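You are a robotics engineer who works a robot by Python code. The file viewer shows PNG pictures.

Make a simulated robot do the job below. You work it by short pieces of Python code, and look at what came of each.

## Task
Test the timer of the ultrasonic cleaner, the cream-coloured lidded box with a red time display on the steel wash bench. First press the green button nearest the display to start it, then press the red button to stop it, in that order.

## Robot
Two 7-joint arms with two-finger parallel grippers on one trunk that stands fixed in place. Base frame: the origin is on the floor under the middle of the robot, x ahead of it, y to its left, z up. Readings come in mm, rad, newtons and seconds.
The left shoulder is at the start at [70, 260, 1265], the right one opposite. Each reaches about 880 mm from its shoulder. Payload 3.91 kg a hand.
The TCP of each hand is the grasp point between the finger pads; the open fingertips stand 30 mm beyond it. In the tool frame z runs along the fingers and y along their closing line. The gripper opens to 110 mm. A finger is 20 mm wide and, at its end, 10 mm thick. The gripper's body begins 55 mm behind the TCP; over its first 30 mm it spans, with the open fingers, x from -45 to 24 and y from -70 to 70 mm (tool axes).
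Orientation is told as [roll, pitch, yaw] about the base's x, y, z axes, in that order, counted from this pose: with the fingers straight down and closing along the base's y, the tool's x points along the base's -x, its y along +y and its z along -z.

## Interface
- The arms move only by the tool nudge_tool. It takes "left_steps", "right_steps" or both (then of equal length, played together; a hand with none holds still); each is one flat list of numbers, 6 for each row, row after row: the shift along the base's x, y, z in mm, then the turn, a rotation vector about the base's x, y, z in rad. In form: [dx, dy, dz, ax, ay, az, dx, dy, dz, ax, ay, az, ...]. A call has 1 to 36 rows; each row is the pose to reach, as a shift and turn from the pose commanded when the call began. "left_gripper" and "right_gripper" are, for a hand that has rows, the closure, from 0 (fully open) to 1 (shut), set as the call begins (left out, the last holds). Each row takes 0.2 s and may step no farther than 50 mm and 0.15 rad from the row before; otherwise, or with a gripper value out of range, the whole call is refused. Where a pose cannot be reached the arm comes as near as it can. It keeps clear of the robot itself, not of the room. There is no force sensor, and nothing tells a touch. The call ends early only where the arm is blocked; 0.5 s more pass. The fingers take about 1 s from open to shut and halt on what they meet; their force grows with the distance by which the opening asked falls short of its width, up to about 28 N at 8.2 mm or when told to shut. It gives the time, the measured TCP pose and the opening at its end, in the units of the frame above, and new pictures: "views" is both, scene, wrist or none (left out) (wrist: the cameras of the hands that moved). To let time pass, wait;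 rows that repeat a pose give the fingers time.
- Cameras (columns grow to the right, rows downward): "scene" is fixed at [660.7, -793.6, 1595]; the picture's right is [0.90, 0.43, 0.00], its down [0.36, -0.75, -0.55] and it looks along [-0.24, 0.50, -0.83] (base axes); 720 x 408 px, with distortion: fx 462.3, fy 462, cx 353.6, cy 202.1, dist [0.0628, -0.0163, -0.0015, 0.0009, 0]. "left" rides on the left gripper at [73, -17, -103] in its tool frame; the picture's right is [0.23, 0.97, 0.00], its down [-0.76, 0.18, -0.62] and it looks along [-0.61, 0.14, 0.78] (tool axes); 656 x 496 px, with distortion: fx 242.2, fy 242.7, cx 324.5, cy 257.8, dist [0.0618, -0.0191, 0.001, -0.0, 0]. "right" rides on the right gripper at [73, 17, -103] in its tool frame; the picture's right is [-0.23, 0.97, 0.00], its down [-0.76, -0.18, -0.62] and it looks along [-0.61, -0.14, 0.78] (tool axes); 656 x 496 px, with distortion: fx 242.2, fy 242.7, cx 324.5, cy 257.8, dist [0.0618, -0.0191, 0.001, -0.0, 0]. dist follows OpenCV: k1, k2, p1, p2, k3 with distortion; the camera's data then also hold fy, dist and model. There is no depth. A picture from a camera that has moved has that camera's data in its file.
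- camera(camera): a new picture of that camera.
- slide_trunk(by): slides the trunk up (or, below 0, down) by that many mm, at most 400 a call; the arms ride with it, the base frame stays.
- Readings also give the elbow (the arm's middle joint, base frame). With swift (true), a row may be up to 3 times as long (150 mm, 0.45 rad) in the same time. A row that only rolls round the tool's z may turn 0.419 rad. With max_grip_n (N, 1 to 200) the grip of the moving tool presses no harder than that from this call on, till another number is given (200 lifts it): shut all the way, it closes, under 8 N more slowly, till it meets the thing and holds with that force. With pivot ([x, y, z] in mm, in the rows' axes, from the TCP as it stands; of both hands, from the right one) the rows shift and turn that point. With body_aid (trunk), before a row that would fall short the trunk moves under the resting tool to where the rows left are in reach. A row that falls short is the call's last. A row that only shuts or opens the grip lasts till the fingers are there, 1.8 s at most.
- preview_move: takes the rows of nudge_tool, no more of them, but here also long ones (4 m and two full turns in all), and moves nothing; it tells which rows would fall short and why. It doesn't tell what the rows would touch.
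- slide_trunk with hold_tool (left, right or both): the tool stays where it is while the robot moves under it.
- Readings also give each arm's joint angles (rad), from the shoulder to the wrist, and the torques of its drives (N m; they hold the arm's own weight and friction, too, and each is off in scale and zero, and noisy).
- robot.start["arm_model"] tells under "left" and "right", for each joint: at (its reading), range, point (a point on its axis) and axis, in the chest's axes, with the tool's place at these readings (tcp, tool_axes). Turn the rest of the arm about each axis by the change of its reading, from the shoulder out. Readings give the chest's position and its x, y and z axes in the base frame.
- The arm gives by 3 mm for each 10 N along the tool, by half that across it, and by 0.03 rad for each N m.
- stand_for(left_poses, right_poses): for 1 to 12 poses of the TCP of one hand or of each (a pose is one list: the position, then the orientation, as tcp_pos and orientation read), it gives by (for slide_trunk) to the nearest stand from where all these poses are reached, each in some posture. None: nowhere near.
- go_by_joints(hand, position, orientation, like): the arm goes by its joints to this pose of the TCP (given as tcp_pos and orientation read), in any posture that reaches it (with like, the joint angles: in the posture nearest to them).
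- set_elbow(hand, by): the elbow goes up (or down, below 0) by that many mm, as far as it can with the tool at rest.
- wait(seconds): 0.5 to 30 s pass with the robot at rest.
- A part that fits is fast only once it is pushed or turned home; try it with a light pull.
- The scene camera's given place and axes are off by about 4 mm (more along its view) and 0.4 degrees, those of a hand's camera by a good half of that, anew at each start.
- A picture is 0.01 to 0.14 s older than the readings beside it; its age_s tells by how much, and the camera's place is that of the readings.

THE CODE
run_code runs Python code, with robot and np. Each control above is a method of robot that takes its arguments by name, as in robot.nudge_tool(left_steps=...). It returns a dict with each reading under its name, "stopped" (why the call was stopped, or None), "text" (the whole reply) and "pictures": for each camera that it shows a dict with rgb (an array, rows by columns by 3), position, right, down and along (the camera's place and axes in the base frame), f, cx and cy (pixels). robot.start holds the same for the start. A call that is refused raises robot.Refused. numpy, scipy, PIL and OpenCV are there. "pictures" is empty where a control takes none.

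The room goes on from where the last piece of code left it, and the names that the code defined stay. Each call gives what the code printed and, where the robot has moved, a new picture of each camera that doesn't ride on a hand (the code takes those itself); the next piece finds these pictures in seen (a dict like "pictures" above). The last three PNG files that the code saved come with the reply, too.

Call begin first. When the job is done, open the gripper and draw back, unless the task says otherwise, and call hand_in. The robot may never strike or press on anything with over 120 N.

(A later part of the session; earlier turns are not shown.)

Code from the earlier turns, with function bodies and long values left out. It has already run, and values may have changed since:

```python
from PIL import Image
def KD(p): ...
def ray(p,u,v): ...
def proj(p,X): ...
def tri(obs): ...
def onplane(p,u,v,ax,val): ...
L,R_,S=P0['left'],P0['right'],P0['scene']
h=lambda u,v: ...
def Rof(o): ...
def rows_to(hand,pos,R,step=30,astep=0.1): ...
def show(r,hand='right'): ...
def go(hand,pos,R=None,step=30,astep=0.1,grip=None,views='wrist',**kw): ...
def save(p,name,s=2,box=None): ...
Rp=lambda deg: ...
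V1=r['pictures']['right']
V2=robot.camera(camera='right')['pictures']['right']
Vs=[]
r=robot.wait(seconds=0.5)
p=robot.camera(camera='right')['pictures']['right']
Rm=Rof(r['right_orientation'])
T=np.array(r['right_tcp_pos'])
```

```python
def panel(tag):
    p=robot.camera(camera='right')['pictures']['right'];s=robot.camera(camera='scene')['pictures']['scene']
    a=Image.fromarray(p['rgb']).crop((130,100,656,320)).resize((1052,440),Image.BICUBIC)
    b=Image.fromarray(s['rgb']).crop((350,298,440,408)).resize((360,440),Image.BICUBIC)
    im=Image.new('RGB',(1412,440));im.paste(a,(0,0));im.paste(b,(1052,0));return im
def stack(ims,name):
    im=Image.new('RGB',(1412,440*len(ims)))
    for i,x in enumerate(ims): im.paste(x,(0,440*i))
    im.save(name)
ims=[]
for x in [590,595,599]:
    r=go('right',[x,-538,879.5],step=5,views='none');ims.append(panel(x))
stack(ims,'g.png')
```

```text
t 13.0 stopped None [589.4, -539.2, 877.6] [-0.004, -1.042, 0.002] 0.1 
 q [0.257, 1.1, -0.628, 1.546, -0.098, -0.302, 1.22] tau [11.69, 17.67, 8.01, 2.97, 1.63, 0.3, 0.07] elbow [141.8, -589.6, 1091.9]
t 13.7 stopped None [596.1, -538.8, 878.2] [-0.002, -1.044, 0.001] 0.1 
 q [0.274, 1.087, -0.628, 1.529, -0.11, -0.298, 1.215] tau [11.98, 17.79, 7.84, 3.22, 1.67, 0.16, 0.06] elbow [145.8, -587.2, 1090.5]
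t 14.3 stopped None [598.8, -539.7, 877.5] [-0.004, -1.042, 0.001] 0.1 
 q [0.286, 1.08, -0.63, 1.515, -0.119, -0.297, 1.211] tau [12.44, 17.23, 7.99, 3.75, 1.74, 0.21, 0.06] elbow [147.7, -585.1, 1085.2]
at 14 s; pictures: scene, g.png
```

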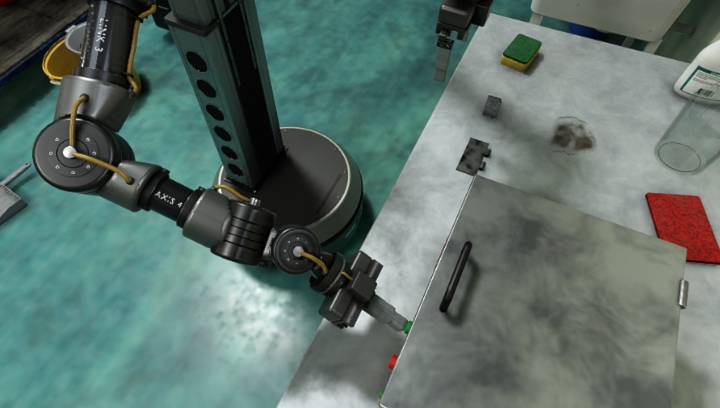

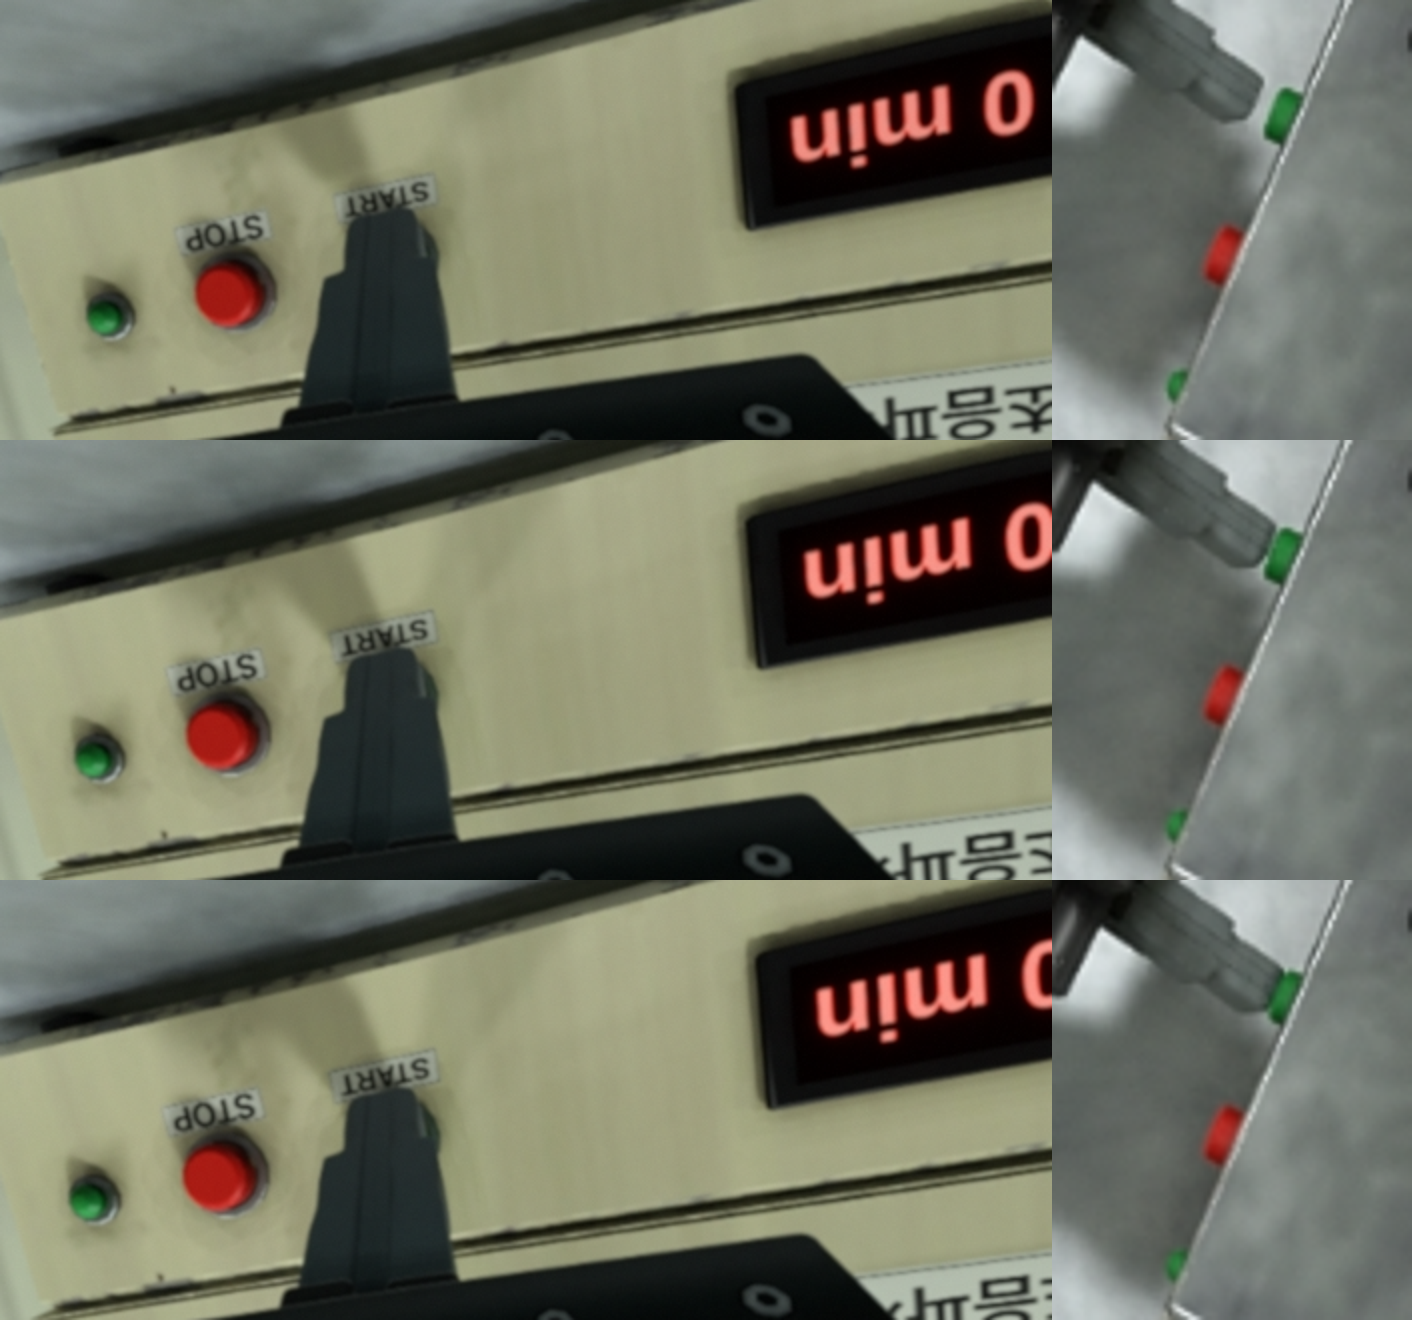

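```python
ims=[]
for x in [601.5,604]:
    r=go('right',[x,-538,879.5],step=5,views='none');ims.append(panel(x))
stack(ims,'g.png')
```

```text
t 15.0 stopped None [600.2, -538.7, 878.4] [0.001, -1.041, -0.001] 0.1 
 q [0.295, 1.075, -0.63, 1.508, -0.126, -0.293, 1.21] tau [13.26, 17.62, 9.47, 3.54, 2.39, 0.44, 0.13] elbow [152.9, -585.3, 1086.1]
t 15.5 stopped None [602.1, -539.1, 877.6] [0.003, -1.045, -0.004] 0.1 
 q [0.297, 1.07, -0.63, 1.501, -0.126, -0.288, 1.208] tau [13.73, 16.92, 8.61, 3.64, 2.22, 0.43, 0.02] elbow [150.0, -582.5, 1087.0]
at 15 s; pictures: scene, g.png
```

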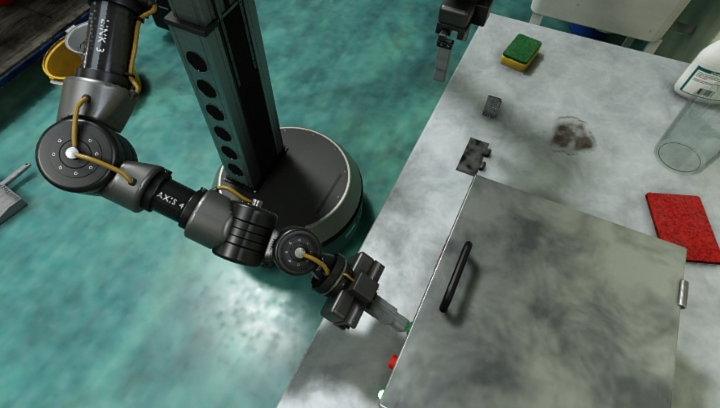

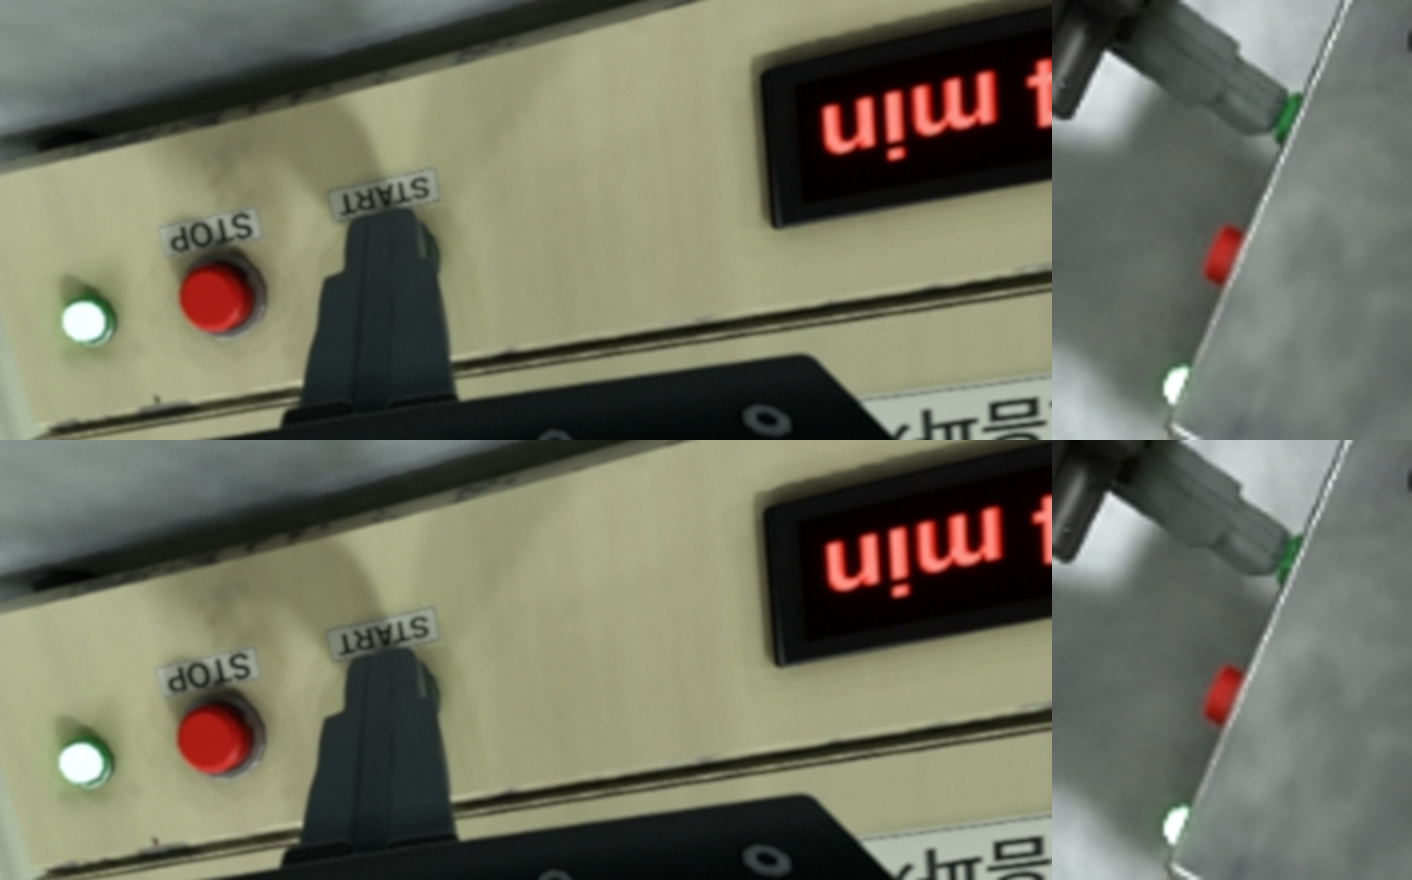

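```python
ims=[]
r=go('right',[570,-538,879.5],step=12,views='none');ims.append(panel(0))
r=go('right',[570,-598,879.5],step=20,views='none')
r=go('right',[592,-598,879.5],step=6,views='none');ims.append(panel(0))
stack(ims,'g.png')
```

```text
t 16.4 stopped None [570.4, -539.4, 879.1] [0.006, -1.048, -0.006] 0.1 
 q [0.178, 1.138, -0.609, 1.607, -0.045, -0.311, 1.236] tau [10.32, 18.91, 8.0, 3.38, 1.84, 0.31, 0.09] elbow [126.9, -595.0, 1098.2]
t 17.6 stopped None [569.8, -598.4, 877.2] [0.006, -1.048, -0.004] 0.1 
 q [0.204, 1.182, -0.625, 1.445, -0.063, -0.127, 1.267] tau [10.06, 20.51, 7.97, 2.85, 1.87, 0.16, 0.1] elbow [127.4, -602.1, 1112.1]
t 18.8 stopped None [592.9, -599.2, 877.8] [0.006, -1.048, -0.004] 0.1 
 q [0.291, 1.131, -0.632, 1.372, -0.126, -0.115, 1.234] tau [11.5, 19.26, 8.0, 2.45, 1.69, 0.23, 0.06] elbow [144.9, -598.1, 1101.3]
at 19 s; pictures: scene, g.png
```

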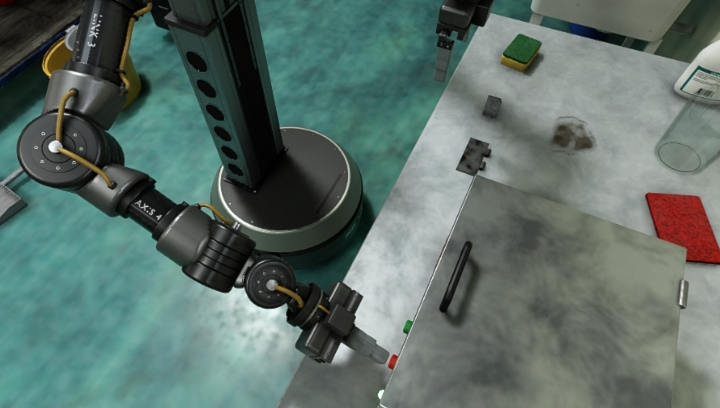

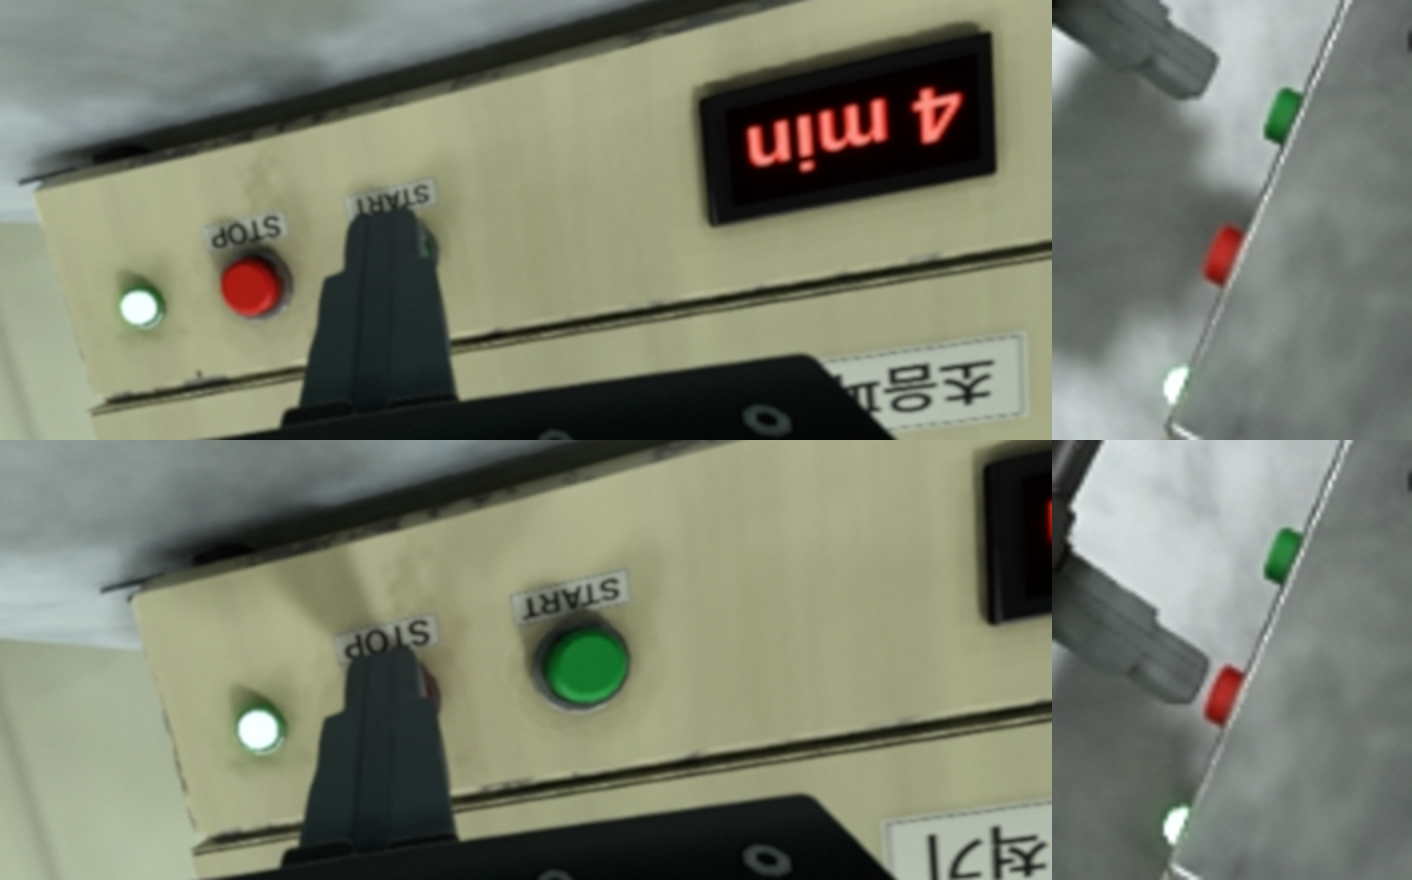

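```python
ims=[]
for x in [599,603]:
    r=go('right',[x,-597.5,879.5],step=4,views='none');ims.append(panel(x))
stack(ims,'g.png')
```

```text
t 19.6 stopped None [599.3, -598.0, 876.2] [0.006, -1.048, -0.006] 0.1 
 q [0.314, 1.115, -0.635, 1.353, -0.141, -0.117, 1.223] tau [13.18, 19.6, 8.47, 3.06, 2.0, 0.5, 0.09] elbow [149.1, -590.0, 1097.5]
t 20.1 stopped None [600.8, -599.3, 878.4] [0.003, -1.047, -0.003] 0.1 
 q [0.326, 1.108, -0.637, 1.344, -0.152, -0.117, 1.218] tau [13.29, 18.69, 8.39, 3.83, 2.04, 0.47, 0.11] elbow [151.4, -593.5, 1098.7]
at 20 s; pictures: scene, g.png
```

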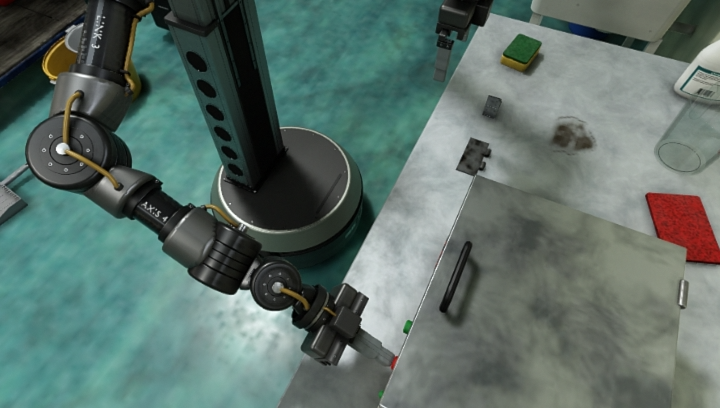

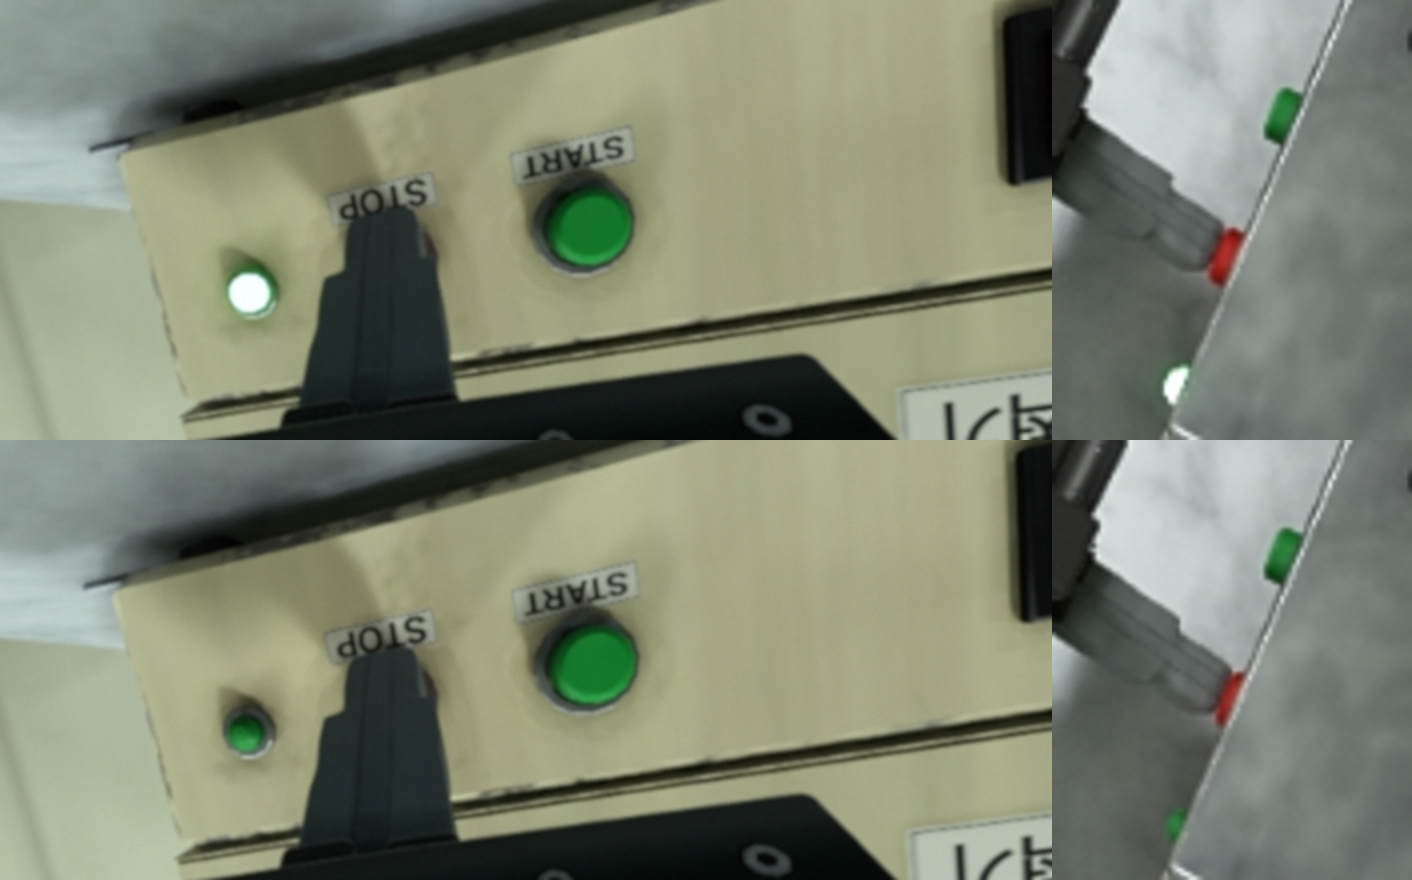

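```python
r=go('right',[555,-597.5,882],step=15,views='none')
r=go('right',[440,-520,950],Rp(50),views='none')
r=robot.nudge_tool(right_steps=[0]*6,right_gripper=0.0)
r=robot.wait(seconds=2);show(r);show(r,'left')
p=robot.camera(camera='right')['pictures']['right']
Image.fromarray(p['rgb']).rotate(180).resize((1312,992),Image.BICUBIC).save('end.png')
```

```text
t 21.3 stopped None [555.1, -600.4, 881.3] [0.006, -1.049, -0.006] 0.1 
 q [0.138, 1.216, -0.599, 1.494, -0.031, -0.138, 1.286] tau [9.89, 20.39, 8.06, 1.98, 1.81, 0.24, 0.05] elbow [115.5, -611.2, 1122.5]
t 23.0 stopped None [439.6, -520.1, 949.9] [0.004, -0.872, -0.004] 0.1 
 q [-0.159, 1.676, -0.665, 2.122, 0.147, -0.494, 1.588] tau [7.06, 19.65, 6.28, 1.64, 1.45, 0.06, 0.12] elbow [95.5, -637.2, 1281.2]
t 26.4 stopped None [439.5, -520.2, 949.8] [0.007, -0.872, -0.007] 109.7 
 q [-0.159, 1.676, -0.665, 2.122, 0.147, -0.492, 1.588] tau [6.75, 19.92, 6.04, 1.66, 1.58, -0.02, 0.06] elbow [95.5, -637.2, 1281.2]
t 26.4 stopped None [519.0, -94.3, 1057.4] [-0.001, -0.002, 0.001] 110.2 
 q [2.086, -0.368, -2.285, 1.306, -0.77, 0.679, -2.93] tau [31.32, 8.13, 6.58, -5.49, 0.2, 0.06, -0.1] elbow [377.4, 100.4, 1415.5]
at 26 s; pictures: scene, end.png
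```

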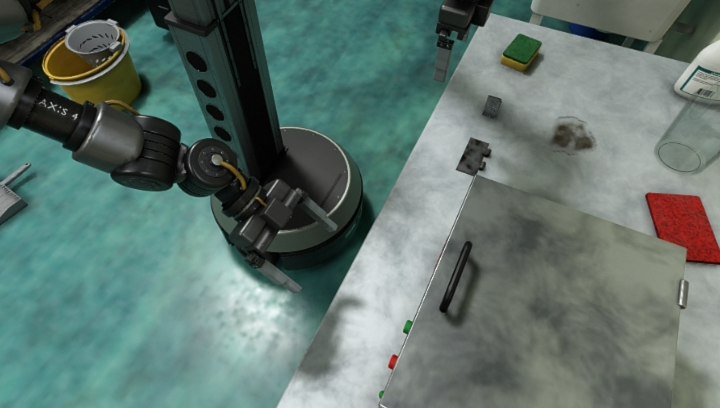

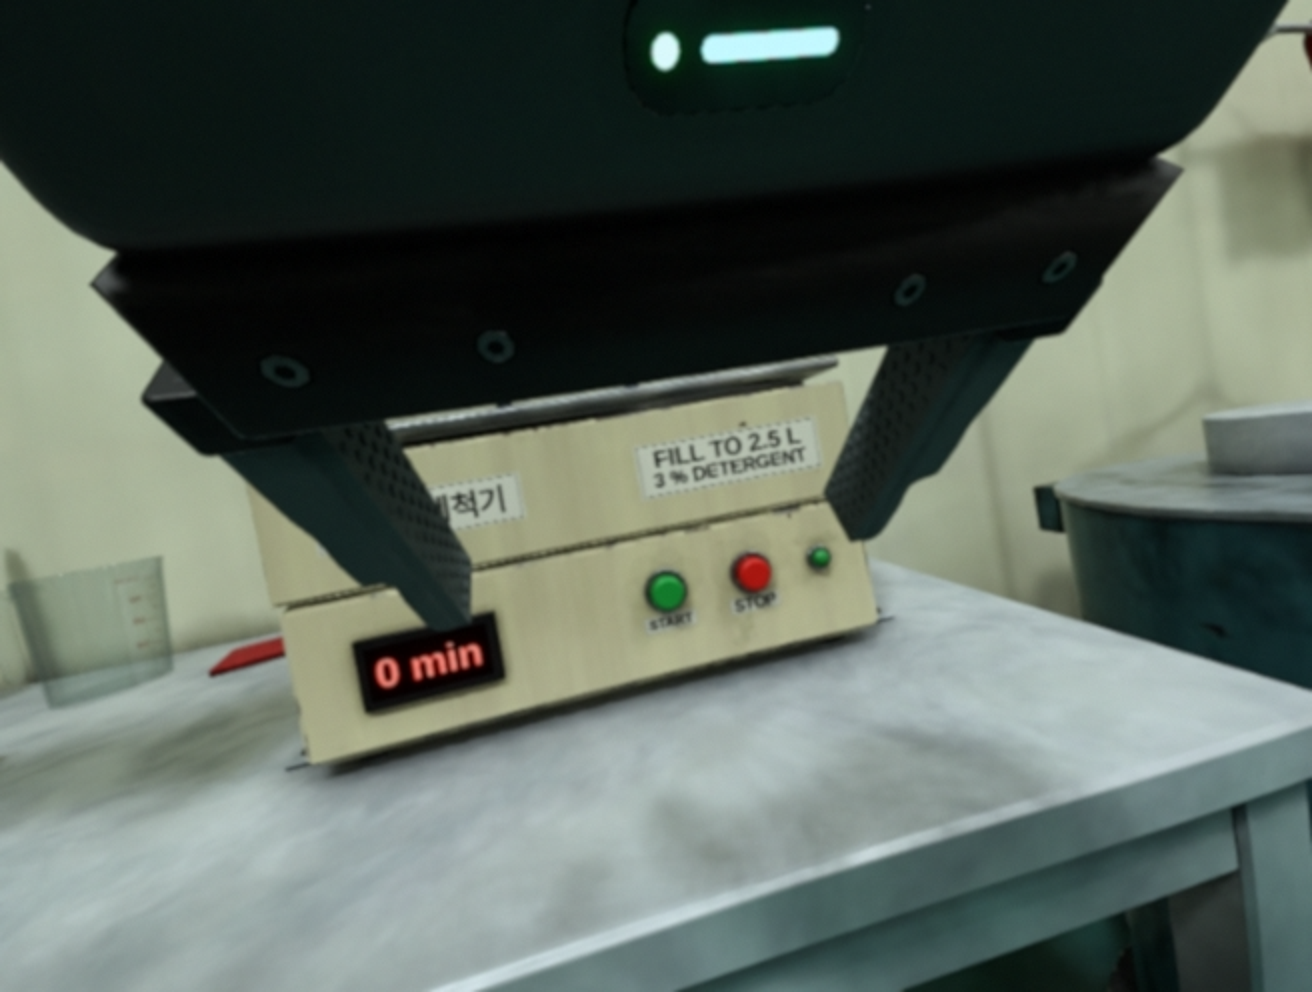

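Request:
hand_in()

```text
Handed in.
```

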